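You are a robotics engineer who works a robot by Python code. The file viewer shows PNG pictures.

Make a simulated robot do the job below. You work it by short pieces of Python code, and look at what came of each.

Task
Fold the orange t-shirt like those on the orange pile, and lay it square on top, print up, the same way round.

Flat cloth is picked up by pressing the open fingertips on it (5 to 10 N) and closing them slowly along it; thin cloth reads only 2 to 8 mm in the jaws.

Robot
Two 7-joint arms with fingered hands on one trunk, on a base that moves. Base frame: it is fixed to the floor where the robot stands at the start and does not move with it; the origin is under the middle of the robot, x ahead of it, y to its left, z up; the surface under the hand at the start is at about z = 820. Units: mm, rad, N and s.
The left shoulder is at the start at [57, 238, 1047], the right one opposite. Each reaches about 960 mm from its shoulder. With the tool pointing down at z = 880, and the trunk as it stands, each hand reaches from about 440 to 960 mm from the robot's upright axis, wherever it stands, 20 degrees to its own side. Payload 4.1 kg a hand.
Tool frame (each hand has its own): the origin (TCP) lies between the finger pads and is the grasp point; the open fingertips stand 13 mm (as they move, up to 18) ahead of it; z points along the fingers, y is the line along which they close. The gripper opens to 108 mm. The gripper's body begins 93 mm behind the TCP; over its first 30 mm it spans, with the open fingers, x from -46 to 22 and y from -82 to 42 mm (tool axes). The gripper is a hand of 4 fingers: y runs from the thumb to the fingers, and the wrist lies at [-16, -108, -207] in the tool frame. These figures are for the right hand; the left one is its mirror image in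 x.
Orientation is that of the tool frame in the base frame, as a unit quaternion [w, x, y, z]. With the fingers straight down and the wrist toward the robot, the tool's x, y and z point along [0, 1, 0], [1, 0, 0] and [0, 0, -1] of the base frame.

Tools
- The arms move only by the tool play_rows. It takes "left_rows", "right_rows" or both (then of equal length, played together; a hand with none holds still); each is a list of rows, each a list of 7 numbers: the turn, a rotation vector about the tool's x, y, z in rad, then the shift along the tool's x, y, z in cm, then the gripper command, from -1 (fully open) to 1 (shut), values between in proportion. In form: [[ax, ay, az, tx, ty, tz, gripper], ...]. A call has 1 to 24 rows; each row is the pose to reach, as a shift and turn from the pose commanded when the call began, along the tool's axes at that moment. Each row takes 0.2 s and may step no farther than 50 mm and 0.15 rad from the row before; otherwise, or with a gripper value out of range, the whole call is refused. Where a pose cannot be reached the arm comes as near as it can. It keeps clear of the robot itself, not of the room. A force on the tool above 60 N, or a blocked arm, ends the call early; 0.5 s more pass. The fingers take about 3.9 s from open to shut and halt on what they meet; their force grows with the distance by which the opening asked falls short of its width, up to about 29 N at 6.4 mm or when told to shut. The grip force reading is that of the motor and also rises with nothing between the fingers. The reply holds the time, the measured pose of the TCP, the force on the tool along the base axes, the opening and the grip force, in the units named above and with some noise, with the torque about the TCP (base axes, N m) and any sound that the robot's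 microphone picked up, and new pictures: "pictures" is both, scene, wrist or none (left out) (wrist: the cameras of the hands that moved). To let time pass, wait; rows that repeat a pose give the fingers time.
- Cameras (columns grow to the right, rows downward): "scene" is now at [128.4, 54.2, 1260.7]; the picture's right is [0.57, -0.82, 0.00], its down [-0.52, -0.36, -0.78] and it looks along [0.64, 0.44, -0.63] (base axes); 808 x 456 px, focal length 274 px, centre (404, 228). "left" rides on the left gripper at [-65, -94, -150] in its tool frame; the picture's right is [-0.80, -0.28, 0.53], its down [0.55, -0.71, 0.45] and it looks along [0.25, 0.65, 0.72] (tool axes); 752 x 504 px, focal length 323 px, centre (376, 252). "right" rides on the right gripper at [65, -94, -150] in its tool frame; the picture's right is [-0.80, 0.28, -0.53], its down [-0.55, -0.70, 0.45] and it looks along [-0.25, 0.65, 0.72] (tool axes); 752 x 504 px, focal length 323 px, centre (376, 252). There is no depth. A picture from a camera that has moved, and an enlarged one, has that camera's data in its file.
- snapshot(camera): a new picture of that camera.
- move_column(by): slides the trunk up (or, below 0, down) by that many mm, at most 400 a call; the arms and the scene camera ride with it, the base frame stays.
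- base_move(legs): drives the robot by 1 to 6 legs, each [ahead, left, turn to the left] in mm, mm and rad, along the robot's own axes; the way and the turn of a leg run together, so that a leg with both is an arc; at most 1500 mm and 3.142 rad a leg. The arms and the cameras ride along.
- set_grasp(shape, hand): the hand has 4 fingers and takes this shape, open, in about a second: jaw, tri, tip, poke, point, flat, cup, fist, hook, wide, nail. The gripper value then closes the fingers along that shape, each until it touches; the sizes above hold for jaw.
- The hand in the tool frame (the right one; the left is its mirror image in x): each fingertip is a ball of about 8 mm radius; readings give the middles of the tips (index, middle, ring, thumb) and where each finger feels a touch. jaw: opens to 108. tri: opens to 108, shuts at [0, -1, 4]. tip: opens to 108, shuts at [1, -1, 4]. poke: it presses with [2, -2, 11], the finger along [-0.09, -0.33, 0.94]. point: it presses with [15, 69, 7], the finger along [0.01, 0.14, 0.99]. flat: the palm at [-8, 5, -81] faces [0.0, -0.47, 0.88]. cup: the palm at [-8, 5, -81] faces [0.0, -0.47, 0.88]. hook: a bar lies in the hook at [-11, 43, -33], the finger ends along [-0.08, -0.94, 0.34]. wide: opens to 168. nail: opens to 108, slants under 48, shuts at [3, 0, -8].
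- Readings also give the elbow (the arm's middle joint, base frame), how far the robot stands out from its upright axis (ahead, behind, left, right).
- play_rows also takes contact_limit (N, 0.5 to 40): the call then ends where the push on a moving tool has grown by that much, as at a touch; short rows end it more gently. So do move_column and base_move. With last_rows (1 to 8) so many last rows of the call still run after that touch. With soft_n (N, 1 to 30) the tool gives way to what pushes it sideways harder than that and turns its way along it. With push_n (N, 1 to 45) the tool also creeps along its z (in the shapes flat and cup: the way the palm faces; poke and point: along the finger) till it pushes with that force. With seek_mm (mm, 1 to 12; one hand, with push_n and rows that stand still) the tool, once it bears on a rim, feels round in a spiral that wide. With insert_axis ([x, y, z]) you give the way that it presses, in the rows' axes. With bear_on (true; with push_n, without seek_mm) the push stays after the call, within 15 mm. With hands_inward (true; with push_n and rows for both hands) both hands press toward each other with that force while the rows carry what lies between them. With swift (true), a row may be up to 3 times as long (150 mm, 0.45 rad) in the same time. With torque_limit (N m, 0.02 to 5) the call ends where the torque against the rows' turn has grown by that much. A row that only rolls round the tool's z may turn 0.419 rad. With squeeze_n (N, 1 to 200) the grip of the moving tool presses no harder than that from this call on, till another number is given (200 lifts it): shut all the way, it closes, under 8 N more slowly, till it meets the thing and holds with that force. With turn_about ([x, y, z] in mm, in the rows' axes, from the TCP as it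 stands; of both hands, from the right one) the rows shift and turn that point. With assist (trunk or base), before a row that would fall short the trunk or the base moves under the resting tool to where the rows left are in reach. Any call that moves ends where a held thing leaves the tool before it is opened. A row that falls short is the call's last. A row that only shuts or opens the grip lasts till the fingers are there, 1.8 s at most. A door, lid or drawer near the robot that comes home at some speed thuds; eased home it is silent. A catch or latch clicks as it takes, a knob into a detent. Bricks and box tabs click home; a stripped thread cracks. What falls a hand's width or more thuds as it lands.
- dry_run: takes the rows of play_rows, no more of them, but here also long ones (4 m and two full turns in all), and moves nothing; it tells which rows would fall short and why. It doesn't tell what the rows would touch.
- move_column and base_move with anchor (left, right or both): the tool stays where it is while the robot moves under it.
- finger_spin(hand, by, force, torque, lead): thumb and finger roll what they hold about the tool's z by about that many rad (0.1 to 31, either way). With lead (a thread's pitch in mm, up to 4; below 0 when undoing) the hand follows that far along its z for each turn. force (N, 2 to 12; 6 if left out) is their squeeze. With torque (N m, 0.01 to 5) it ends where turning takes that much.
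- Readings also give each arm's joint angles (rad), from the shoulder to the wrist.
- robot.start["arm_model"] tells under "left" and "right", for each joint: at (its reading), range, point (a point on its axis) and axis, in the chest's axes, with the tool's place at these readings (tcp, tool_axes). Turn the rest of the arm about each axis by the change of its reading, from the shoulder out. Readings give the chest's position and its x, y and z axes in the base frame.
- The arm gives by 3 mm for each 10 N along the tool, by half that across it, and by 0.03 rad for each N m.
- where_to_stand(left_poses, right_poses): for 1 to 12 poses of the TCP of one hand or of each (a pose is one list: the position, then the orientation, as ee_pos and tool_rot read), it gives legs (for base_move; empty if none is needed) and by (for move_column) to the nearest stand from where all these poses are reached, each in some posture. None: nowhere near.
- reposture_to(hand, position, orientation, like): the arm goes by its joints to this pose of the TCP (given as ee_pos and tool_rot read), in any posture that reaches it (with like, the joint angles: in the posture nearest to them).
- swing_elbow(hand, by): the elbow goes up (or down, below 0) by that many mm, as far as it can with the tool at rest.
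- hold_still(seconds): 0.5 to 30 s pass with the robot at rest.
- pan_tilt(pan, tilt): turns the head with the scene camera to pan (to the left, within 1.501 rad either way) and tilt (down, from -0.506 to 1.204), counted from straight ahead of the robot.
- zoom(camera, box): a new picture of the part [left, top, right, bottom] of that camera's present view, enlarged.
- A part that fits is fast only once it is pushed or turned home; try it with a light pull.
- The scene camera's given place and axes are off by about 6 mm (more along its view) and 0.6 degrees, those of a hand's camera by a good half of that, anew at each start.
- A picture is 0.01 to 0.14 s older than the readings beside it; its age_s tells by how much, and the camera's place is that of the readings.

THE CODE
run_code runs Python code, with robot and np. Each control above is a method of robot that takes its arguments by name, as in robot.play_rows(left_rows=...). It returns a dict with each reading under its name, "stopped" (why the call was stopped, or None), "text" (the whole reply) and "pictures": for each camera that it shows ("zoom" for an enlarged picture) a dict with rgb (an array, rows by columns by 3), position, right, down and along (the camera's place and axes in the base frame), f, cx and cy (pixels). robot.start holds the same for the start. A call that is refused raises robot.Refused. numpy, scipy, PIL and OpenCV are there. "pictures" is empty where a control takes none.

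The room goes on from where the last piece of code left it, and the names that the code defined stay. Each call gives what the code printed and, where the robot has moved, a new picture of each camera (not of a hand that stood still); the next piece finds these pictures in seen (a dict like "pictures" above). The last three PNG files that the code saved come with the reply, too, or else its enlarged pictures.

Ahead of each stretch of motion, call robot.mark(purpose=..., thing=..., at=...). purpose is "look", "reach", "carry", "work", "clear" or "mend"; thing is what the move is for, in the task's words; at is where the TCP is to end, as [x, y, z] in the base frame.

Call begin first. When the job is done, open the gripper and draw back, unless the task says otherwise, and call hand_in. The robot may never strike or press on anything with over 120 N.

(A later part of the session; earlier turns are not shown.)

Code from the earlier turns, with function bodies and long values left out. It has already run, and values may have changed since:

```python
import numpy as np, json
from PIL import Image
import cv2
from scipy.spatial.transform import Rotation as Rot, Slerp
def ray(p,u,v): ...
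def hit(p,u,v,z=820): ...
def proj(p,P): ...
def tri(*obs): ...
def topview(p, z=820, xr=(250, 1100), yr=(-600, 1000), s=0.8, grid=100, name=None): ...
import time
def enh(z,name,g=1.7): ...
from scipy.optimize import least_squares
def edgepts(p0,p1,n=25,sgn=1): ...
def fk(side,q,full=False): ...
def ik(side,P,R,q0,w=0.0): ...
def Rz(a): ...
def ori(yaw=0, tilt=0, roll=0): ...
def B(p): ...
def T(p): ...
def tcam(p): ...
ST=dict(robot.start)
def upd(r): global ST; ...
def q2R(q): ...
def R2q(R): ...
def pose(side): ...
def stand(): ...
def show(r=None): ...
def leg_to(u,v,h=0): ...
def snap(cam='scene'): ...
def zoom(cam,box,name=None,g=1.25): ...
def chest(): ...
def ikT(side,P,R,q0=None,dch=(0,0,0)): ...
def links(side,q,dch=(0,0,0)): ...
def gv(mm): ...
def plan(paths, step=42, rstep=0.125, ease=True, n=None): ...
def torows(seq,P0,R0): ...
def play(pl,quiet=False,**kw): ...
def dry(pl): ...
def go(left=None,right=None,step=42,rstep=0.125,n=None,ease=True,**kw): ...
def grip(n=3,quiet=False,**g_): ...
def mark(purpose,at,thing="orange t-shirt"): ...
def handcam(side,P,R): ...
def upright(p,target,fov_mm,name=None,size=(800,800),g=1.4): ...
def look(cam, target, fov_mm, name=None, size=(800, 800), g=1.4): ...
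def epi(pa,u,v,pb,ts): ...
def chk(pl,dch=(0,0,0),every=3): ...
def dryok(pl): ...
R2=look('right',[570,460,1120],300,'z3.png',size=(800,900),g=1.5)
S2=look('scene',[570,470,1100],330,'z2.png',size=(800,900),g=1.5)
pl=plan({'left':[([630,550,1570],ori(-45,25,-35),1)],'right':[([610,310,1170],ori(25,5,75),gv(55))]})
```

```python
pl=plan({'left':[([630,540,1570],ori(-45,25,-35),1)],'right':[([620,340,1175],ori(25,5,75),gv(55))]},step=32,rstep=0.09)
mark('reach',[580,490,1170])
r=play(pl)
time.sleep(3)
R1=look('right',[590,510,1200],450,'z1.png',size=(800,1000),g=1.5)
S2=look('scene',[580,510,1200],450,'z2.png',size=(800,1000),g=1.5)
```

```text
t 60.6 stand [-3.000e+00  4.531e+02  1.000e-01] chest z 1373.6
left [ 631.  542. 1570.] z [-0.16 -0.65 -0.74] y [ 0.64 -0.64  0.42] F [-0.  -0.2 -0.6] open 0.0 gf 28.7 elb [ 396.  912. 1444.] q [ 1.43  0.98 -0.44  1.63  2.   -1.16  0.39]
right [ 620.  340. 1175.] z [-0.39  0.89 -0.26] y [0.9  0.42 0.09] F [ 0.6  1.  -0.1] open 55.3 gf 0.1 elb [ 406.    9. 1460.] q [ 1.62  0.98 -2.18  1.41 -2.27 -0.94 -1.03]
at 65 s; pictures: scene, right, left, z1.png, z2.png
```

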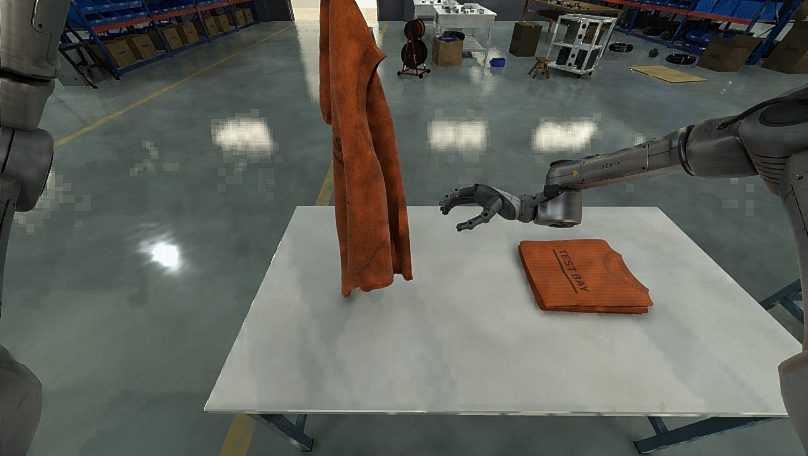

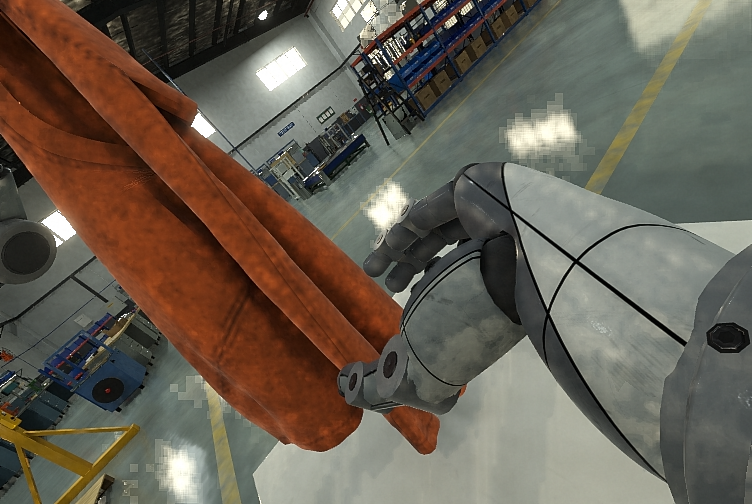

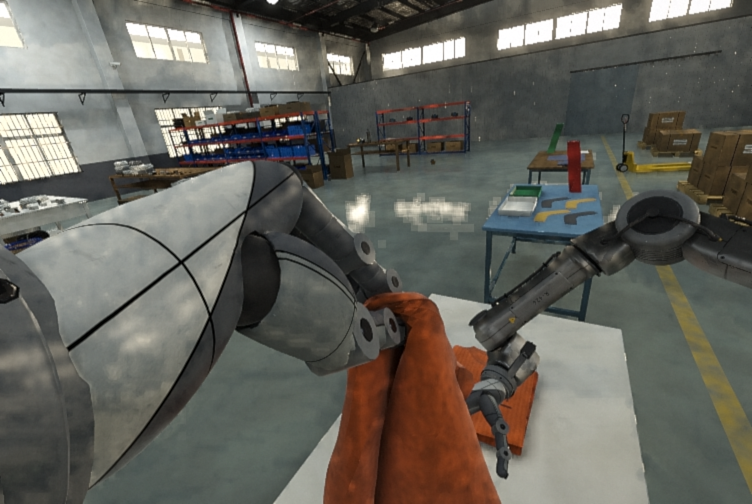

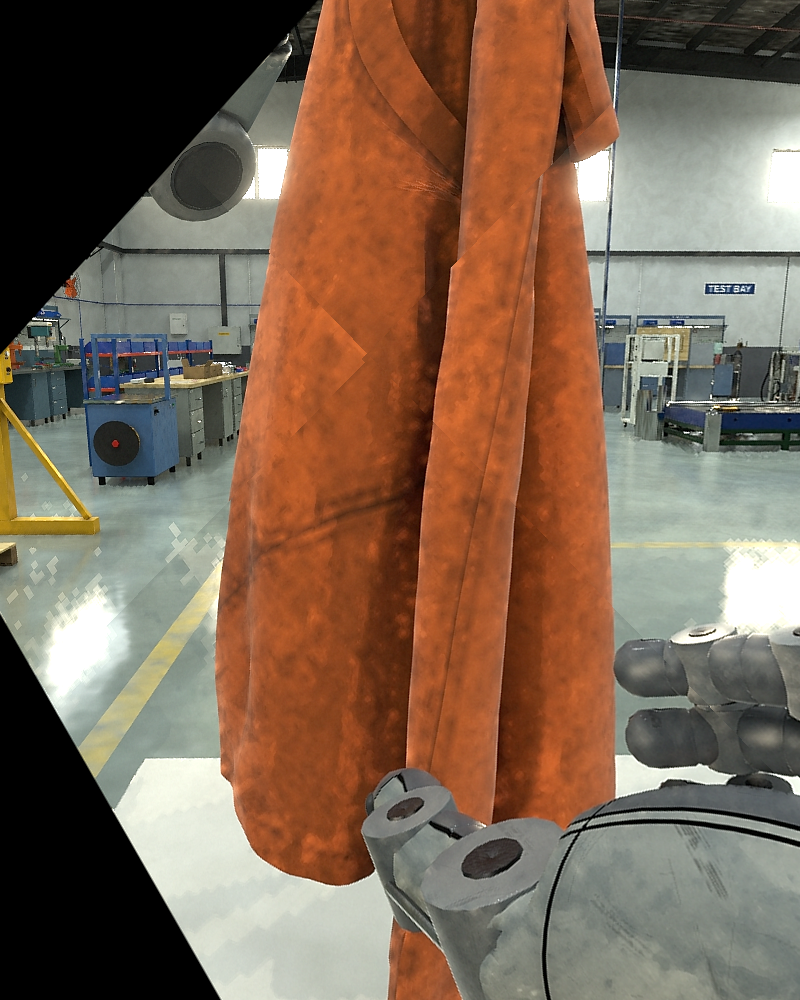

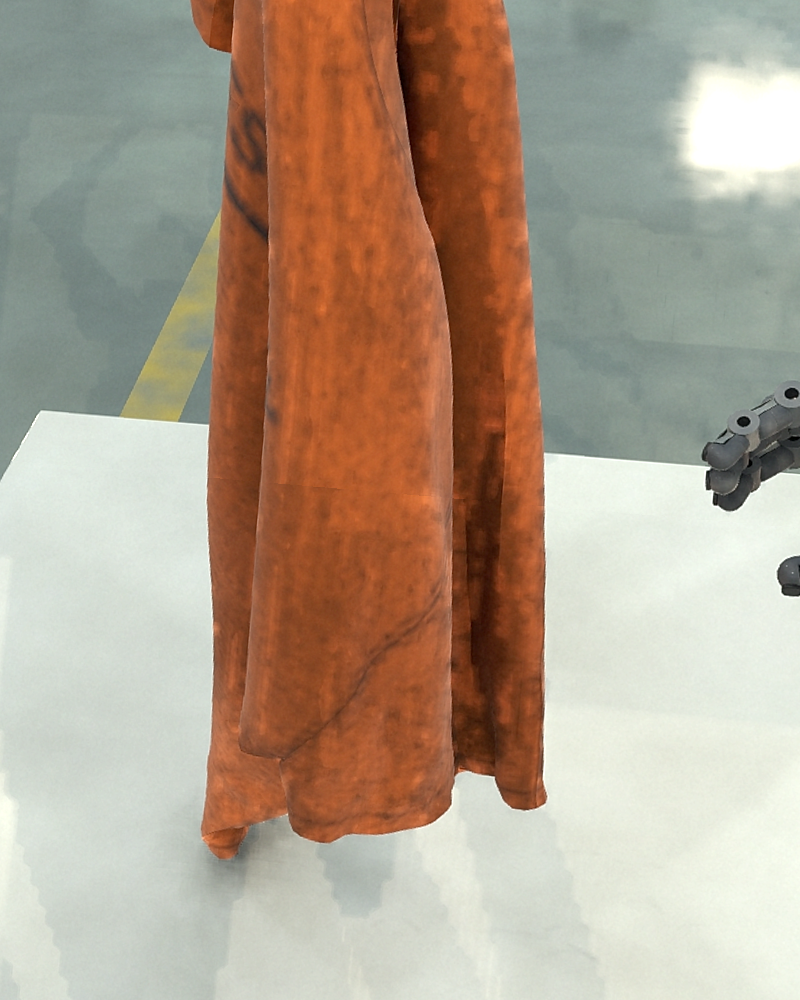

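```python
R2=look('right',[630,450,980],240,'z1.png',size=(800,800),g=1.5)
S3=look('scene',[630,450,980],240,'z2.png',size=(800,800),g=1.5)
print(tri((snap('right'),428,453),(S2,527,808)))
```

```text
(array([587.1, 437.7, 968.9]), array([1.6, 1.6]))
at 65 s; pictures: z1.png, z2.png
```

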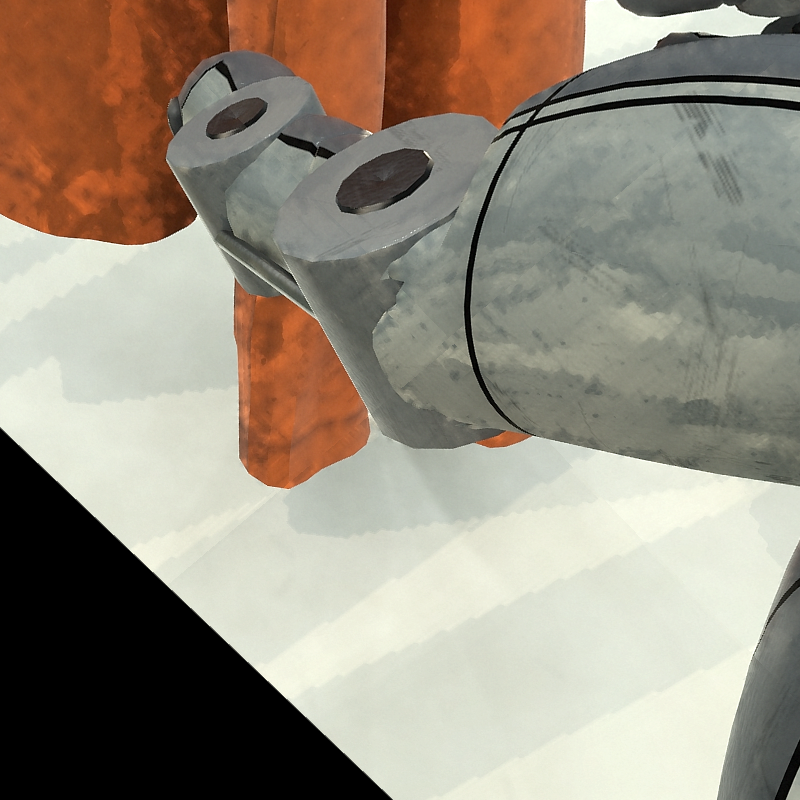

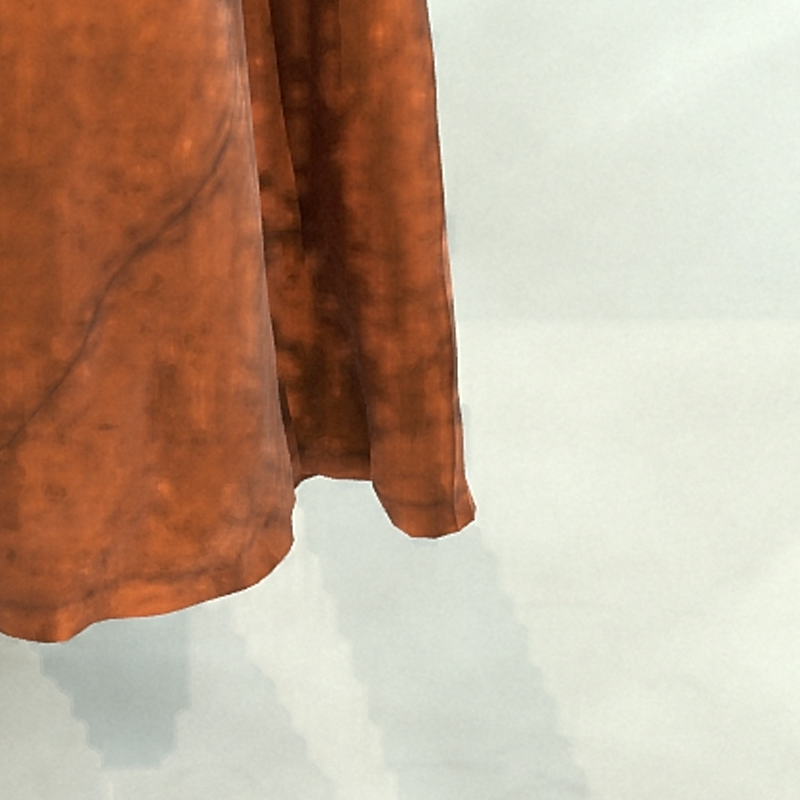

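```python
for a_,b_ in (((240,460),(395,525)),((275,486),(452,533)),((365,447),(476,518))): print(tri((R2,*a_),(S3,*b_)))
oR=ori(5,0,75);tgt=np.array([593,457,990.]);pre=tgt-oR[:,2]*65
pl=plan({'right':[(pre,oR,gv(62))]});print(dryok(pl));chk(pl,every=4)
mark('reach',tgt)
r=play(pl)
R2=look('right',[593,450,990],200,'z1.png',size=(800,800),g=1.5)
S3=look('scene',[593,440,990],220,'z2.png',size=(800,800),g=1.5)
```

```text
(array([584.3, 448.4, 970.9]), array([5.8, 5.8]))
(array([589.9, 434.7, 966.8]), array([0.4, 0.4]))
(array([608.7, 433.3, 967.1]), array([12.2, 12.2]))
('OK', 6)
right 0 [ 617.  346. 1156.] [ 1.58  0.96 -2.16  1.41 -2.23 -0.89 -1.08] 0.0 0.0 elb [ 412.    8. 1443.]
right 4 [ 600.  389. 1022.] [ 1.23  0.88 -1.99  1.44 -1.87 -0.67 -1.54] 0.0 0.0 elb [ 406.    3. 1322.]
right 5 [ 598.  394. 1007.] [ 1.18  0.86 -1.96  1.43 -1.83 -0.66 -1.61] 0.0 0.0 elb [ 403.    4. 1305.]
t 67.0 stand [-3.000e+00  4.531e+02  1.000e-01] chest z 1371.4
left [ 631.  542. 1570.] z [-0.16 -0.65 -0.74] y [ 0.64 -0.64  0.42] F [-0.4 -0.3 -0.7] open 0.0 gf 28.6 elb [ 396.  911. 1444.] q [ 1.43  0.98 -0.44  1.62  2.   -1.16  0.39]
right [ 597.  394. 1006.] z [-0.09  0.96 -0.26] y [ 1.    0.09 -0.01] F [0.1 1.6 0.7] open 61.0 gf 0.1 elb [ 398.    2. 1307.] q [ 1.18  0.87 -1.96  1.45 -1.83 -0.65 -1.61]
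at 67 s; pictures: scene, right, z1.png, z2.png
```

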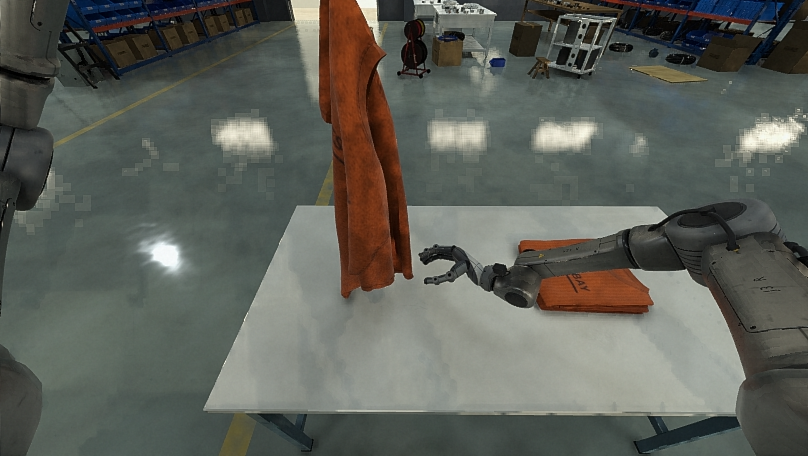

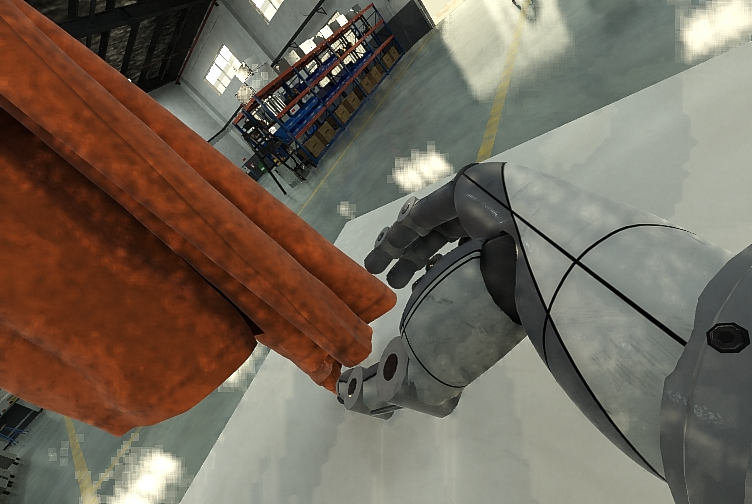

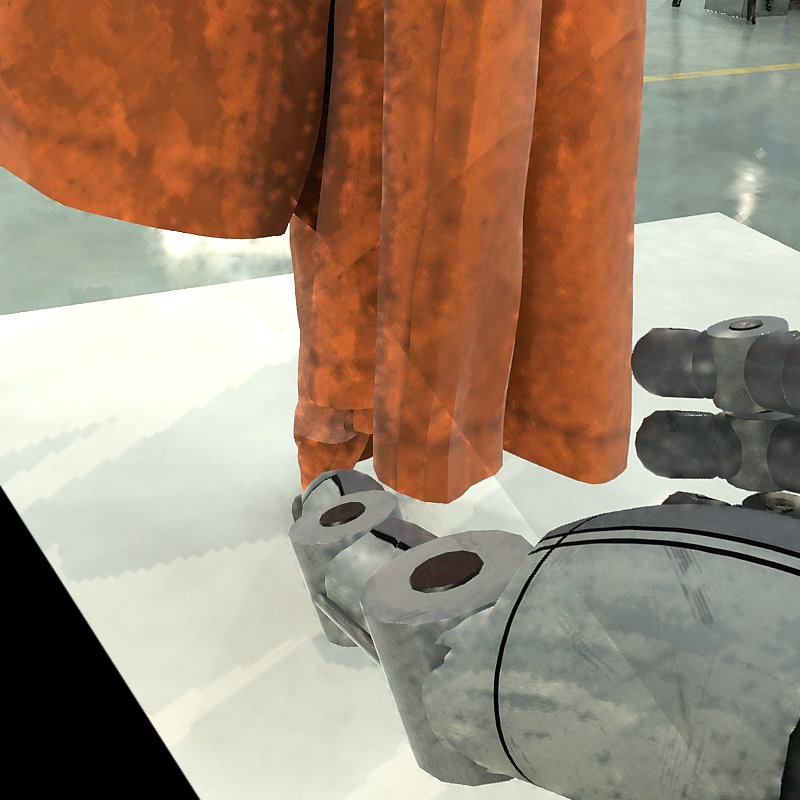

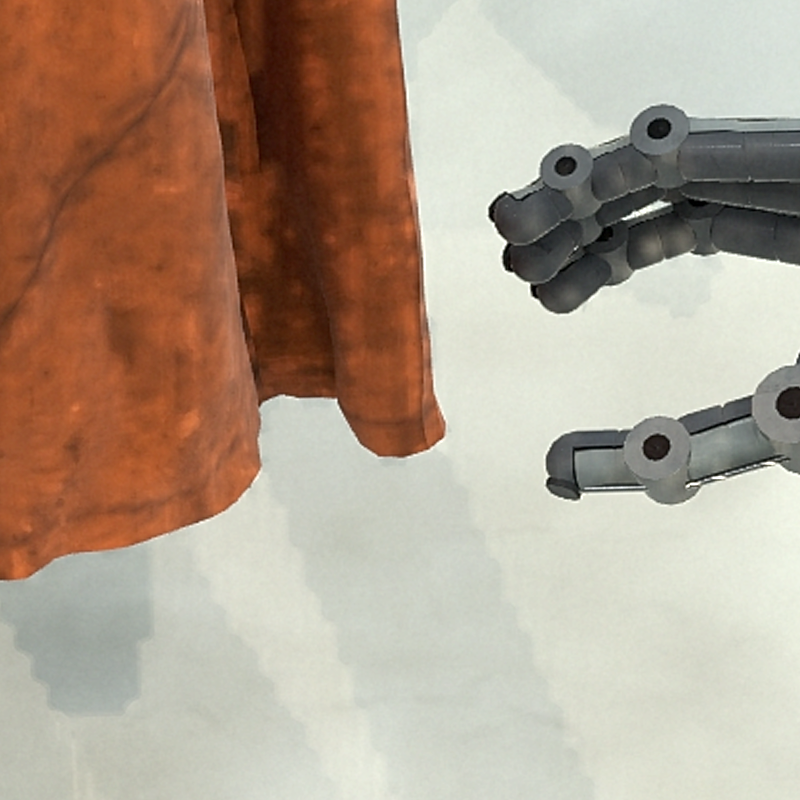

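```python
X,res=tri((R2,420,500),(S3,424,452));print(X,res)
print(tri((R2,375,465),(S3,352,435)),tri((R2,447,503),(S3,444,435)),tri((R2,285,237),(S3,258,475)),tri((R2,615,482),(S3,300,397)))
tgt=np.array([X[0]+4,X[1]+23,X[2]+21]);print(tgt)
mark('reach',tgt)
r=go(right=[(tgt,oR,gv(62))],step=22)
r=grip(right=1.0,n=2)
R3=look('right',tgt,200,'z1.png',size=(700,700),g=1.5)
S4=look('scene',tgt,220,'z2.png',size=(700,700),g=1.5)
```

```text
[590.9 433.5 970.1] [1. 1.]
(array([589.9, 452.9, 972.5]), array([3.6, 3.6])) (array([595.5, 427.7, 971.8]), array([1.1, 1.1])) (array([ 563.5,  478.1, 1018.5]), array([12.4, 12.4])) (array([662.8, 468.1, 924.2]), array([14.3, 14.3]))
[594.9 456.5 991.1]
t 69.1 stand [-3.000e+00  4.531e+02  1.000e-01] chest z 1372.1
left [ 631.  542. 1570.] z [-0.16 -0.65 -0.74] y [ 0.64 -0.64  0.42] F [ 0.4  0.5 -0.3] open 0.0 gf 29.1 elb [ 396.  911. 1444.] q [ 1.43  0.98 -0.44  1.62  2.   -1.16  0.39]
right [596. 457. 992.] z [-0.09  0.96 -0.25] y [1.   0.09 0.  ] F [ 0.3 -0.5  0.8] open 61.0 gf 0.1 elb [ 408.   36. 1273.] q [ 1.13  0.75 -1.89  1.4  -1.73 -0.61 -1.74]
t 72.6 stand [-3.000e+00  4.531e+02  1.000e-01] chest z 1372.1
left [ 631.  542. 1569.] z [-0.16 -0.65 -0.74] y [ 0.64 -0.64  0.42] F [ 0.3  0.4 -0.5] open 0.0 gf 28.8 elb [ 396.  911. 1444.] q [ 1.43  0.98 -0.44  1.62  2.   -1.16  0.39]
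right [596. 457. 992.] z [-0.09  0.96 -0.25] y [1.   0.09 0.  ] F [ 0.4 -0.6  0.9] open 0.0 gf 28.7 elb [ 408.   36. 1273.] q [ 1.13  0.75 -1.89  1.4  -1.73 -0.61 -1.74]
at 74 s; pictures: scene, right, z1.png, z2.png
```

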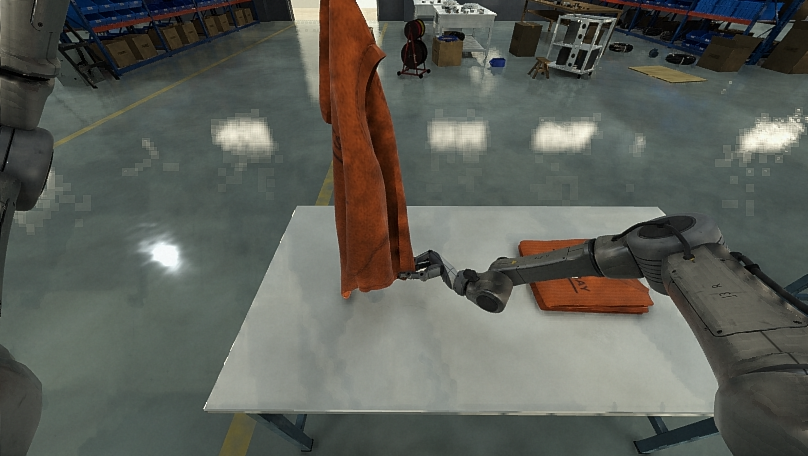

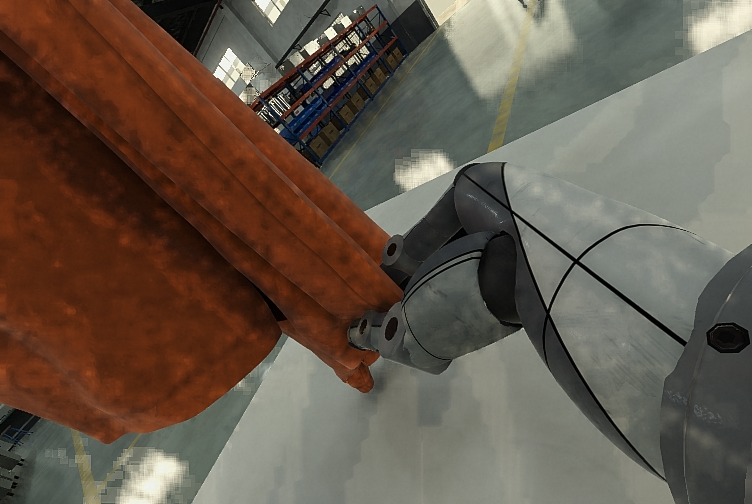

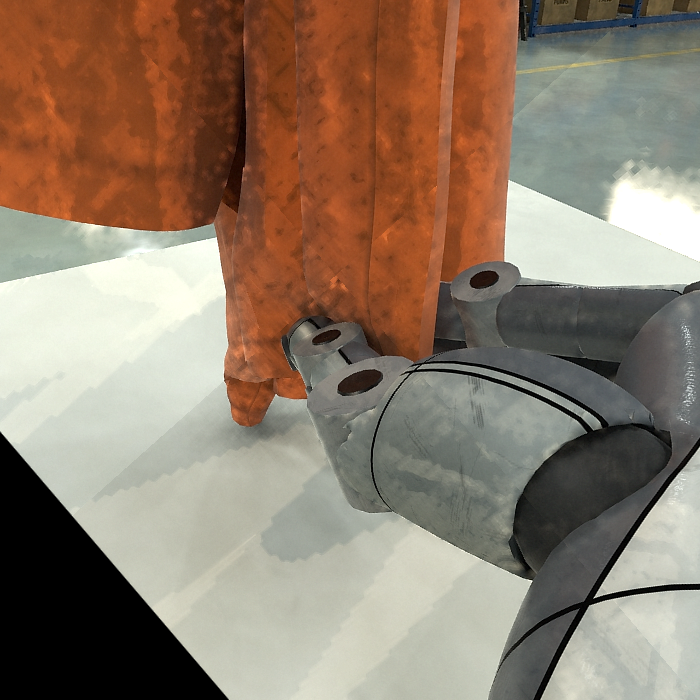

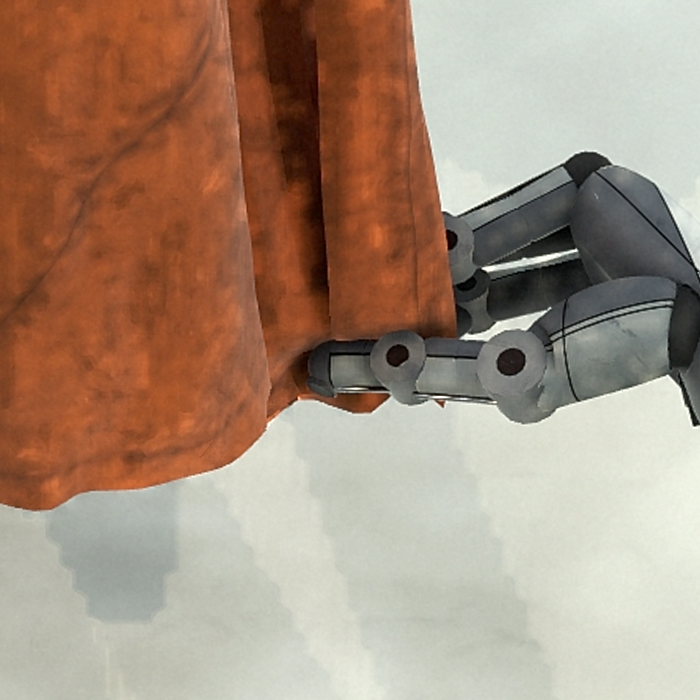

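```python
pl=plan({'left':[([622,610,1568],ori(-58,30,-25),1),([610,690,1565],ori(-72,38,-12),1),([600,745,1560],ori(-85,45,0),1)],
         'right':[([595,330,1090],ori(5,10,65),1),([595,215,1310],ori(5,25,50),1),([600,180,1560],ori(5,40,35),1)]},step=40)
print(dryok(pl));chk(pl,every=4)
print([round(np.linalg.norm(a_[0]-b_[0])) for a_,b_ in zip(pl['left'],pl['right'])])
```

```text
('right hand would fall short: row 15, 16, 17, 18 (row 15: joint 3, 5 at its end (1 is at the shoulder); short by 36.0 mm and 0.052 rad; another posture', 18)
left 0 [ 630.  552. 1569.] [ 1.41  0.98 -0.42  1.6   2.02 -1.19  0.33] 0.0 0.0 elb [ 398.  911. 1440.]
left 4 [ 621.  617. 1568.] [ 1.36  1.01 -0.29  1.51  2.14 -1.35  0.02] 0.0 0.0 elb [ 386.  928. 1430.]
left 8 [ 613.  669. 1566.] [ 1.28  1.05 -0.17  1.46  2.21 -1.42 -0.19] 0.0 0.0 elb [ 372.  946. 1416.]
left 12 [ 606.  711. 1564.] [ 1.22  1.07 -0.07  1.41  2.28 -1.49 -0.37] 0.0 0.0 elb [ 362.  958. 1402.]
left 16 [ 601.  742. 1560.] [ 1.17  1.07  0.02  1.36  2.33 -1.55 -0.51] 0.0 0.0 elb [ 355.  964. 1389.]
left 17 [ 600.  745. 1560.] [ 1.16  1.07  0.03  1.36  2.33 -1.56 -0.52] 0.0 0.0 elb [ 355.  964. 1388.]
right 0 [ 595.  438. 1003.] [ 1.15  0.8  -1.9   1.44 -1.74 -0.6  -1.75] 0.0 0.0 elb [ 408.   21. 1285.]
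right 4 [ 595.  319. 1104.] [ 1.33  1.17 -1.96  1.7  -1.83 -0.54 -1.83] 0.0 0.0 elb [ 352.  -68. 1397.]
right 8 [ 595.  238. 1240.] [ 1.69  1.5  -2.05  1.89 -2.04 -0.39 -1.68] 0.0 0.0 elb [ 259. -112. 1501.]
right 12 [ 596.  198. 1392.] [ 2.49  1.64 -2.51  1.97 -2.44 -0.21 -1.22] 0.0 0.0 elb [ 171. -109. 1583.]
right 16 [ 599.  180. 1542.] [ 2.78  1.61 -2.52  1.93 -2.81 -0.09 -0.84] 27.7 0.1 elb [ 147.  -96. 1614.]
right 17 [ 600.  180. 1560.] [ 2.8   1.6  -2.52  1.92 -2.81 -0.08 -0.84] 30.3 0.11 elb [ 146.  -93. 1620.]
[579, 570, 563, 558, 552, 547, 544, 542, 541, 540, 539, 539, 542, 546, 551, 557, 562, 565]
at 74 s; pictures: scene
```

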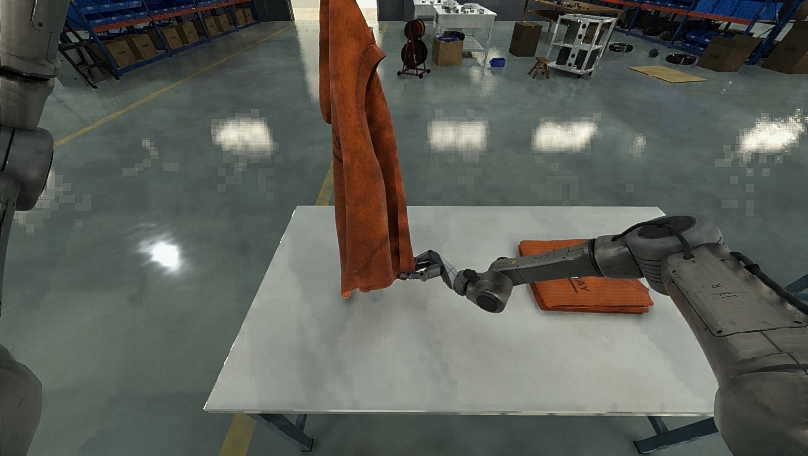

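```python
Lw=[([622,610,1568],ori(-58,30,-25),1),([610,690,1565],ori(-72,38,-12),1),([600,745,1560],ori(-85,45,0),1)]
for oo in ([(5,10,35),(5,25,15),(5,40,10)],[(10,15,40),(15,30,15),(15,45,10)],[(15,25,45),(25,40,20),(25,50,10)]):
    pl=plan({'left':Lw,'right':[([595,330,1090],ori(*oo[0]),1),([595,215,1310],ori(*oo[1]),1),([600,180,1560],ori(*oo[2]),1)]},step=40)
    print(oo,dryok(pl));chk({'right':pl['right']},every=3)
```

```text
[(5, 10, 35), (5, 25, 15), (5, 40, 10)] ('OK', 20)
right 0 [596. 445. 997.] [ 1.15  0.79 -1.89  1.45 -1.7  -0.55 -1.81] 0.0 0.0 elb [ 409.   24. 1283.]
right 3 [ 595.  379. 1041.] [ 1.33  1.01 -2.02  1.73 -1.22 -0.42 -2.48] 0.0 0.0 elb [ 391.  -26. 1370.]
right 6 [ 595.  315. 1108.] [ 1.76  1.1  -2.45  2.   -0.77 -0.54 -2.95] 0.0 0.0 elb [ 376.  -19. 1501.]
right 9 [ 595.  254. 1208.] [ 2.    1.35 -2.52  2.02 -0.92 -0.32 -2.95] 13.7 0.09 elb [ 291.  -70. 1556.]
right 12 [ 595.  213. 1317.] [ 2.05  1.6  -1.91  2.18 -2.23  0.56 -1.69] 0.0 0.0 elb [ 214. -109. 1556.]
right 15 [ 597.  191. 1432.] [ 2.23  1.71 -1.88  2.09 -1.94  0.6  -2.02] 0.0 0.0 elb [ 169. -120. 1561.]
right 18 [ 599.  180. 1542.] [ 2.35  1.71 -1.81  1.96 -1.76  0.68 -2.23] 0.0 0.0 elb [ 158. -117. 1573.]
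right 19 [ 600.  180. 1560.] [ 2.37  1.7  -1.8   1.94 -1.74  0.69 -2.25] 0.0 0.0 elb [ 159. -115. 1577.]
[(10, 15, 40), (15, 30, 15), (15, 45, 10)] ('OK', 20)
right 0 [596. 443. 998.] [ 1.15  0.79 -1.89  1.44 -1.72 -0.57 -1.8 ] 0.0 0.0 elb [ 410.   24. 1284.]
right 3 [ 595.  373. 1047.] [ 1.25  1.04 -1.9   1.69 -1.5  -0.38 -2.3 ] 0.0 0.0 elb [ 378.  -40. 1355.]
right 6 [ 595.  307. 1119.] [ 1.53  1.24 -2.14  1.92 -1.11 -0.39 -2.85] 0.0 0.0 elb [ 342.  -70. 1453.]
right 9 [ 595.  249. 1216.] [ 2.    1.38 -2.51  2.05 -1.05 -0.39 -2.95] 0.0 0.0 elb [ 282.  -77. 1554.]
right 12 [ 595.  212. 1324.] [ 2.29  1.6  -2.52  2.03 -1.17 -0.1  -2.95] 8.3 0.05 elb [ 198. -107. 1571.]
right 15 [ 597.  190. 1435.] [ 2.24  1.76 -2.01  2.04 -1.72  0.3  -2.39] 0.0 0.0 elb [ 154. -129. 1548.]
right 18 [ 600.  180. 1543.] [ 2.34  1.77 -1.92  1.93 -1.5   0.39 -2.59] 0.0 0.0 elb [ 145. -128. 1555.]
right 19 [ 600.  180. 1560.] [ 2.36  1.76 -1.91  1.91 -1.49  0.4  -2.61] 0.0 0.0 elb [ 146. -126. 1558.]
[(15, 25, 45), (25, 40, 20), (25, 50, 10)] ('right hand would fall short: row 17, 18, 19, 20 (row 17: joint 3, 5 at its end (1 is at the shoulder); short by 30.0 mm and 0.035 rad; another posture', 20)
right 0 [596. 444. 998.] [ 1.15  0.79 -1.89  1.43 -1.73 -0.59 -1.79] 0.0 0.0 elb [ 409.   25. 1281.]
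right 3 [ 595.  374. 1045.] [ 1.22  1.01 -1.88  1.62 -1.73 -0.51 -2.14] 0.0 0.0 elb [ 380.  -36. 1341.]
right 6 [ 595.  309. 1117.] [ 1.32  1.26 -1.86  1.8  -1.73 -0.42 -2.4 ] 0.0 0.0 elb [ 330.  -86. 1407.]
right 9 [ 595.  250. 1215.] [ 1.52  1.5  -1.88  1.93 -1.86 -0.31 -2.35] 0.0 0.0 elb [ 261. -118. 1476.]
right 12 [ 595.  212. 1323.] [ 1.95  1.67 -2.05  2.01 -2.17 -0.18 -2.04] 0.0 0.0 elb [ 196. -126. 1533.]
right 15 [ 597.  190. 1435.] [ 2.68  1.69 -2.52  2.08 -2.81 -0.04 -1.26] 0.3 0.0 elb [ 144. -115. 1583.]
right 18 [ 600.  180. 1543.] [ 2.82  1.64 -2.52  1.98 -2.81 -0.04 -1.2 ] 21.3 0.07 elb [ 137. -102. 1608.]
right 19 [ 600.  180. 1560.] [ 2.84  1.63 -2.52  1.96 -2.81 -0.04 -1.19] 23.3 0.08 elb [ 137.  -99. 1613.]
at 74 s; pictures: scene
```

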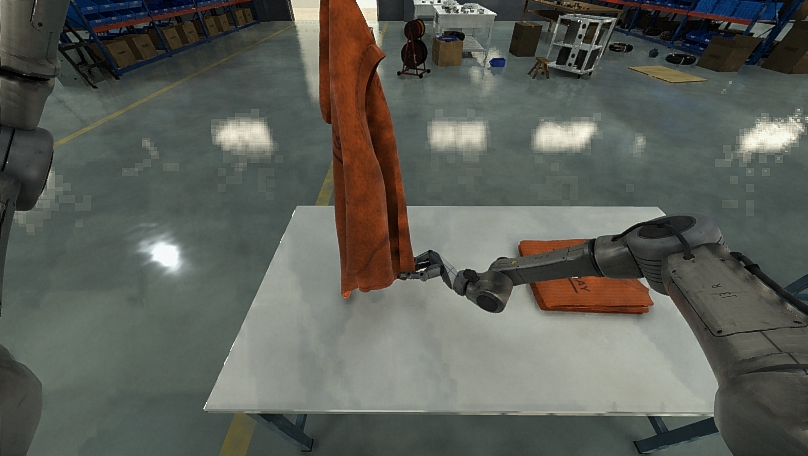

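```python
def smoothwrist(side,seq,qend,dch=(0,0,0),pw=1.0):
    c,Rc=chest();c=c+np.array(dch);q0=np.array(ST[side+'_joint angles']);out=[];q=q0.copy();N=len(seq)
    for i,(P,R,g_) in enumerate(seq):
        t=((i+1)/N)**pw;qi=q0+(qend-q0)*t
        def f(x):
            qq=np.r_[x,qi[4:]];return np.r_[(fk(side,qq)[0]-Rc.T@(P-c))/10,0.5*(x-qi[:4])*[0.1,0.1,1,0.1]]
        x=least_squares(f,q[:4]).x;q=np.r_[x,qi[4:]]
        out.append((P,Rc@fk(side,q)[1],g_))
    return out
qe,e,er=ikT('right',[600,180,1560],ori(0,35,15),np.array([1.9,1.3,-1.3,1.9,-1.9,1.0,-1.9]));print(qe.round(2),e)
pl=plan({'left':Lw,'right':[([595,330,1090],ori(5,10,45),1),([595,215,1310],ori(5,25,25),1),([600,180,1560],ori(0,35,15),1)]},step=38)
pl['right']=smoothwrist('right',pl['right'],qe)
print([round(Rot.from_matrix(b_[1]@a_[1].T).magnitude(),2) for a_,b_ in zip(pl['right'][:-1],pl['right'][1:])])
print([x[1][:,2].round(2).tolist() for x in pl['right'][::3]])
print(dryok(pl));chk({'right':pl['right']},every=3)
```

```text
[ 1.91  1.68 -1.24  1.89 -1.69  0.87 -2.26] 0.002767061261550294
[0.05, 0.05, 0.06, 0.06, 0.07, 0.07, 0.08, 0.08, 0.08, 0.09, 0.09, 0.08, 0.08, 0.08, 0.07, 0.06, 0.05, 0.04]
[[-0.07, 0.95, -0.3], [-0.02, 0.9, -0.44], [0.06, 0.81, -0.59], [0.18, 0.67, -0.72], [0.33, 0.52, -0.79], [0.48, 0.38, -0.79], [0.55, 0.26, -0.79]]
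('OK', 19)
right 0 [ 595.  439. 1002.] [ 1.16  0.81 -1.9   1.46 -1.7  -0.55 -1.77] 0.0 0.0 elb [ 408.   19. 1288.]
right 3 [ 595.  352. 1066.] [ 1.28  1.09 -1.93  1.7  -1.63 -0.4  -1.88] 0.0 0.0 elb [ 369.  -51. 1372.]
right 6 [ 595.  284. 1153.] [ 1.46  1.35 -1.93  1.88 -1.58 -0.2  -2.  ] 0.0 0.0 elb [ 307.  -97. 1451.]
right 9 [ 595.  233. 1253.] [ 1.9   1.54 -2.23  2.   -1.3  -0.09 -2.37] 0.0 0.0 elb [ 240. -110. 1530.]
right 12 [ 595.  204. 1362.] [ 2.23  1.68 -2.18  2.04 -1.72  0.26 -2.02] 0.0 0.0 elb [ 180. -119. 1558.]
right 15 [ 598.  185. 1474.] [ 2.43  1.72 -2.08  2.   -1.69  0.51 -2.14] 0.0 0.0 elb [ 154. -120. 1569.]
right 18 [ 600.  180. 1560.] [ 2.55  1.66 -2.01  1.89 -1.63  0.7  -2.23] 0.0 0.0 elb [ 156. -106. 1595.]
at 74 s; pictures: scene
```

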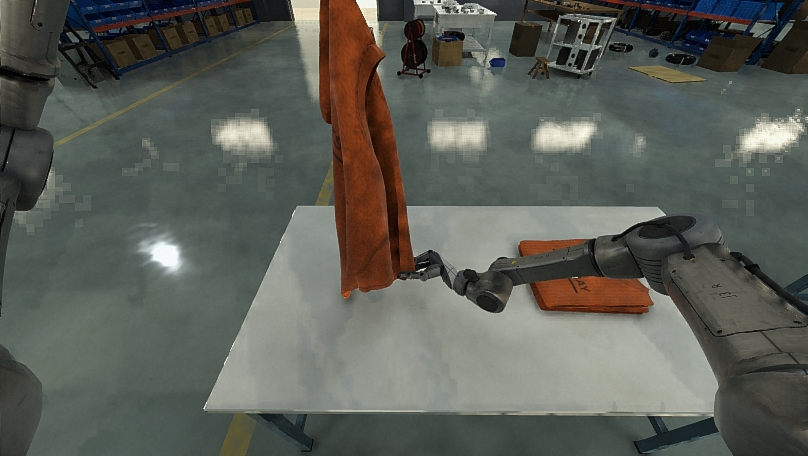

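```python
mark('work',[600,180,1560])
r=play(pl)
time.sleep(3)
S1=look('scene',[600,465,1230],800,'z2.png',size=(1000,900),g=1.4)
```

```text
t 79.6 stand [-3.000e+00  4.531e+02  1.000e-01] chest z 1373.7
left [ 598.  745. 1561.] z [ 0.06 -0.7  -0.71] y [ 0.06 -0.71  0.7 ] F [ 2.6 -0.7  1.1] open 0.0 gf 28.8 elb [ 350.  968. 1389.] q [ 1.16  1.07  0.02  1.38  2.34 -1.55 -0.51]
right [ 598.  182. 1560.] z [ 0.56  0.26 -0.79] y [ 0.82 -0.    0.58] F [ 0.4  2.5 -1.4] open 0.0 gf 29.4 elb [ 184. -121. 1548.] q [ 1.85  1.68 -1.16  1.91 -1.7   0.9  -2.25]
at 85 s; pictures: scene, right, left, z2.png
```

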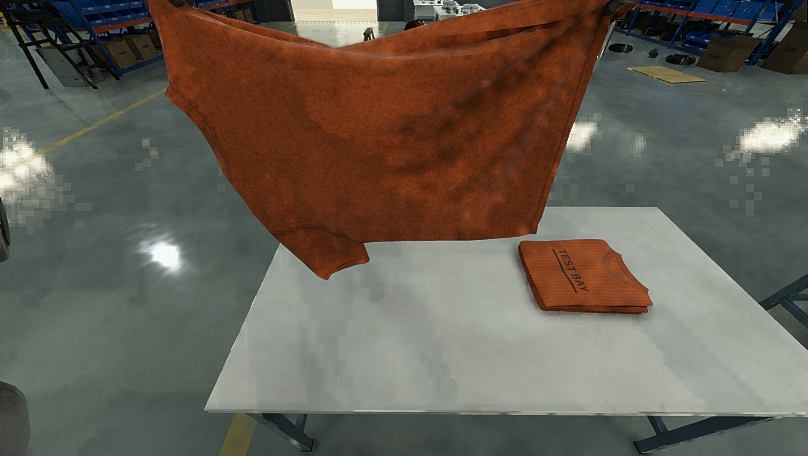

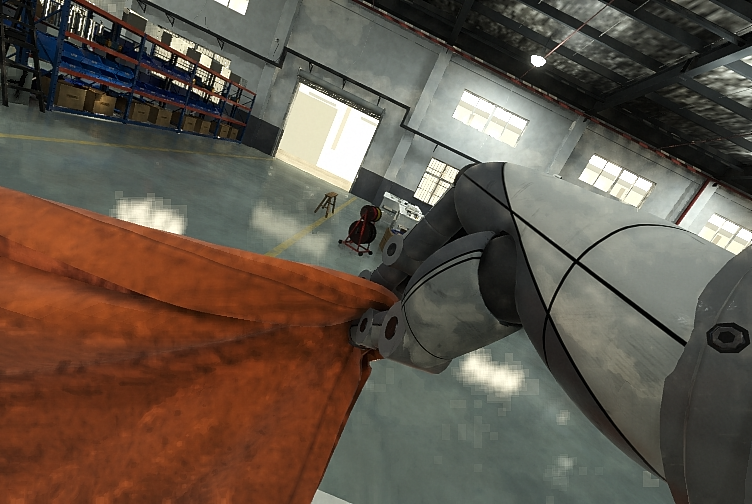

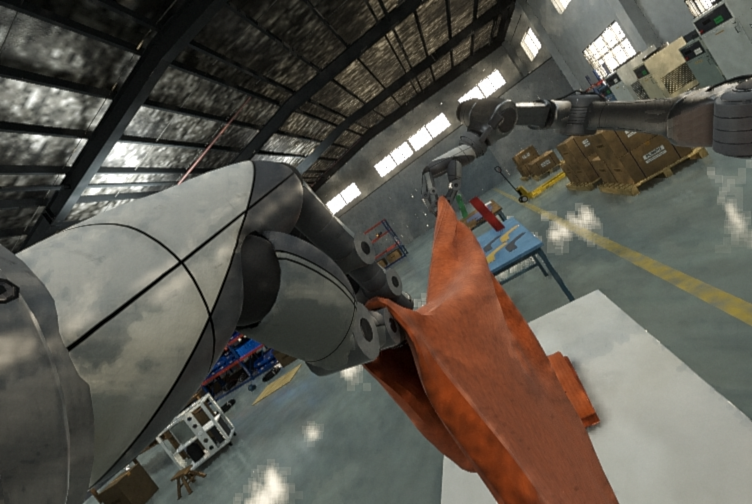

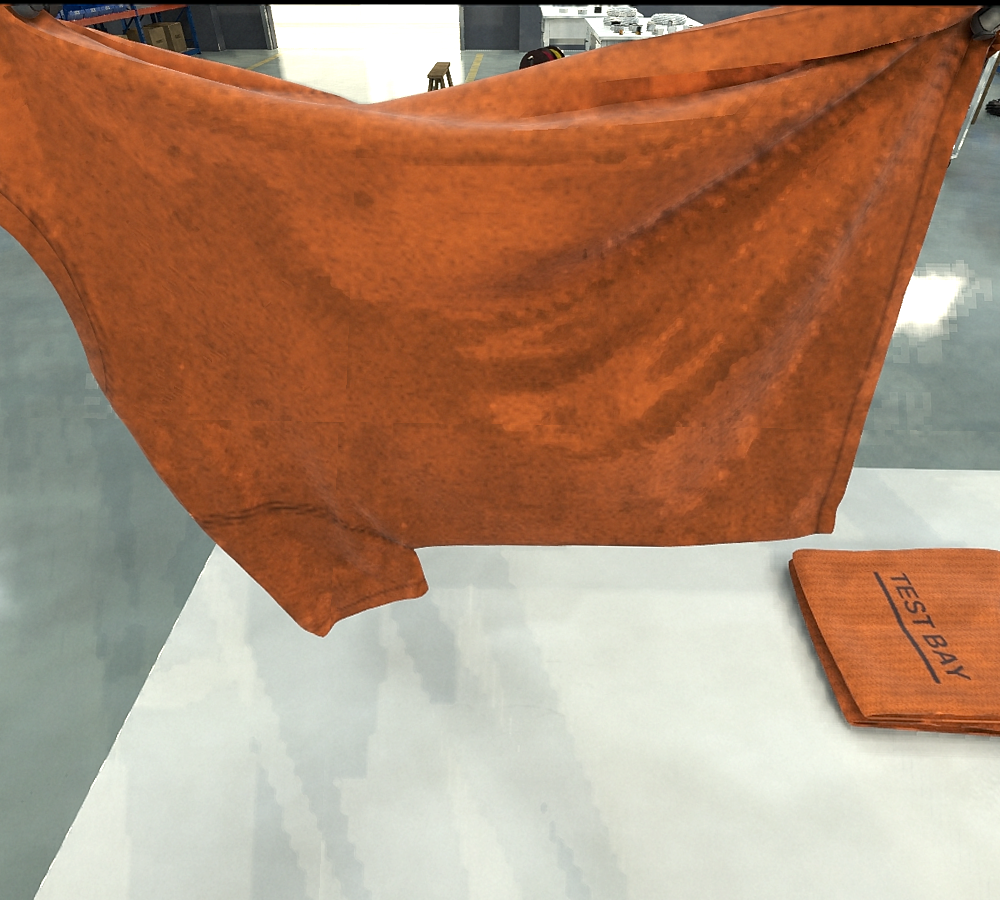

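```python
def frontview(p,u=600,yr=(100,860),zr=(860,1600),s=1.2,name=None):
    H=int((zr[1]-zr[0])*s);W=int((yr[1]-yr[0])*s)
    Z=zr[1]-np.arange(H)[:,None]/s+np.zeros((1,W));Y=yr[1]-np.arange(W)[None,:]/s+np.zeros((H,1))
    uv=proj(p,np.stack([np.full_like(Z,u),Y,Z],-1)).astype(np.float32)
    im=np.ascontiguousarray(np.clip(cv2.remap(p['rgb'],uv[...,0],uv[...,1],cv2.INTER_CUBIC)*1.4,0,255).astype(np.uint8))
    for z in range(900,int(zr[1]),100): cv2.line(im,(0,int((zr[1]-z)*s)),(W,int((zr[1]-z)*s)),(0,200,200),1);cv2.putText(im,str(z),(2,int((zr[1]-z)*s)-2),0,0.4,(255,255,0),1)
    for y in range(100,int(yr[1]),100): cv2.line(im,(int((yr[1]-y)*s),0),(int((yr[1]-y)*s),H),(0,200,200),1);cv2.putText(im,str(y),(int((yr[1]-y)*s)+2,12),0,0.4,(255,255,0),1)
    Image.fromarray(im).save(name)
s1=snap();frontview(s1,u=595,name='t1.png')
```

```text
at 88 s; pictures: t1.png
```

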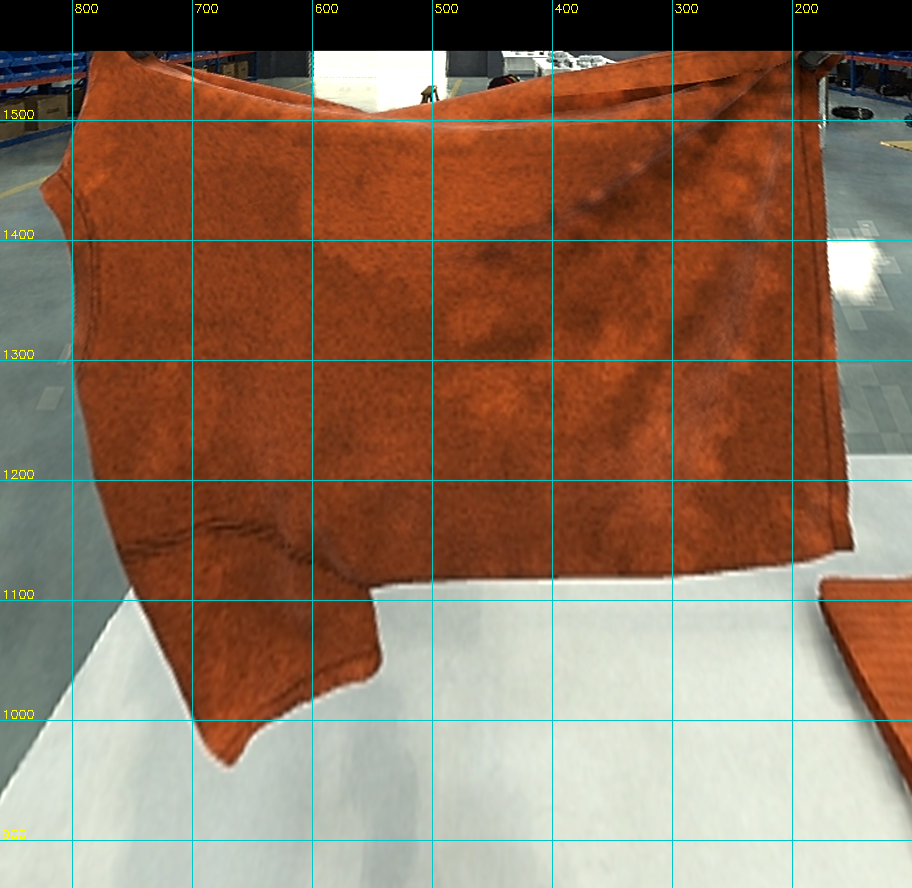

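```python
mark('work',[400,180,1560])
r=upd(robot.base_move(legs=[leg_to(-205,453)]));show(r)
def side_path(us_zs,yl,tl,orr,vl=757,vr=172):
    return {'left':[([u,vl,z],ori(y_,t_,0),1) for (u,z),y_,t_ in zip(us_zs,yl,tl)],'right':[([u,vr,z],ori(*o),1) for (u,z),o in zip(us_zs,orr)]}
pl=plan(side_path([(300,1470),(290,1300),(420,1180),(530,1110)],[-80,-75,-65,-55],[45,45,45,45],[(5,25,20),(5,15,20),(5,20,15),(0,25,10)]),step=32)
print(dryok(pl));chk(pl,every=4)
```

```text
t 90.8 stand [-206.2  449.4    0. ] chest z 1373.7
left [ 395.  744. 1562.] z [ 0.06 -0.7  -0.71] y [ 0.06 -0.71  0.7 ] F [ 2.1  0.4 -0.1] open 0.0 gf 29.3 elb [ 149.  968. 1389.] q [ 1.16  1.07  0.03  1.38  2.34 -1.55 -0.52]
right [ 393.  181. 1562.] z [ 0.56  0.25 -0.79] y [ 0.82 -0.01  0.58] F [-0.1  1.7  0. ] open 0.0 gf 28.8 elb [ -19. -121. 1548.] q [ 1.84  1.68 -1.16  1.91 -1.7   0.89 -2.25]
('OK', 21)
left 0 [ 380.  746. 1553.] [ 1.1   1.09  0.05  1.44  2.36 -1.52 -0.51] 0.0 0.0 elb [ 137.  976. 1379.]
left 4 [ 299.  757. 1465.] [ 0.6   1.17  0.34  1.86  2.42 -1.33 -0.48] 0.0 0.0 elb [  36. 1029. 1296.]
left 8 [ 291.  757. 1340.] [ 0.29  1.05  0.4   2.02  2.31 -1.26 -0.62] 0.0 0.0 elb [ -23. 1022. 1214.]
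left 12 [ 339.  757. 1234.] [ 0.22  0.91  0.27  1.97  2.12 -1.19 -0.78] 0.0 0.0 elb [ -34.  995. 1162.]
left 16 [ 442.  757. 1164.] [ 0.37  0.79  0.1   1.69  1.95 -1.13 -0.92] 0.0 0.0 elb [  24.  955. 1143.]
left 20 [ 530.  757. 1110.] [ 0.51  0.68  0.02  1.41  1.83 -1.04 -1.04] 0.0 0.0 elb [  76.  914. 1139.]
right 0 [ 379.  180. 1553.] [ 1.84  1.7  -1.16  1.93 -1.67  0.89 -2.26] 0.0 0.0 elb [ -27. -126. 1544.]
right 4 [ 299.  172. 1465.] [ 1.72  1.94 -1.25  2.13 -1.37  0.72 -2.44] 0.0 0.0 elb [-111. -146. 1520.]
right 8 [ 291.  172. 1340.] [ 1.57  1.94 -1.4   2.26 -1.57  0.56 -2.33] 0.0 0.0 elb [-108. -148. 1512.]
right 12 [ 339.  172. 1234.] [ 1.41  1.75 -1.45  2.21 -2.08  0.49 -1.95] 0.0 0.0 elb [ -34. -145. 1493.]
right 16 [ 442.  172. 1164.] [ 1.27  1.47 -1.39  1.97 -2.43  0.51 -1.77] 0.0 0.0 elb [  60. -123. 1441.]
right 20 [ 530.  172. 1110.] [ 1.17  1.23 -1.33  1.74 -2.68  0.6  -1.67] 0.0 0.0 elb [ 123.  -88. 1384.]
at 91 s; pictures: scene, right, left
```

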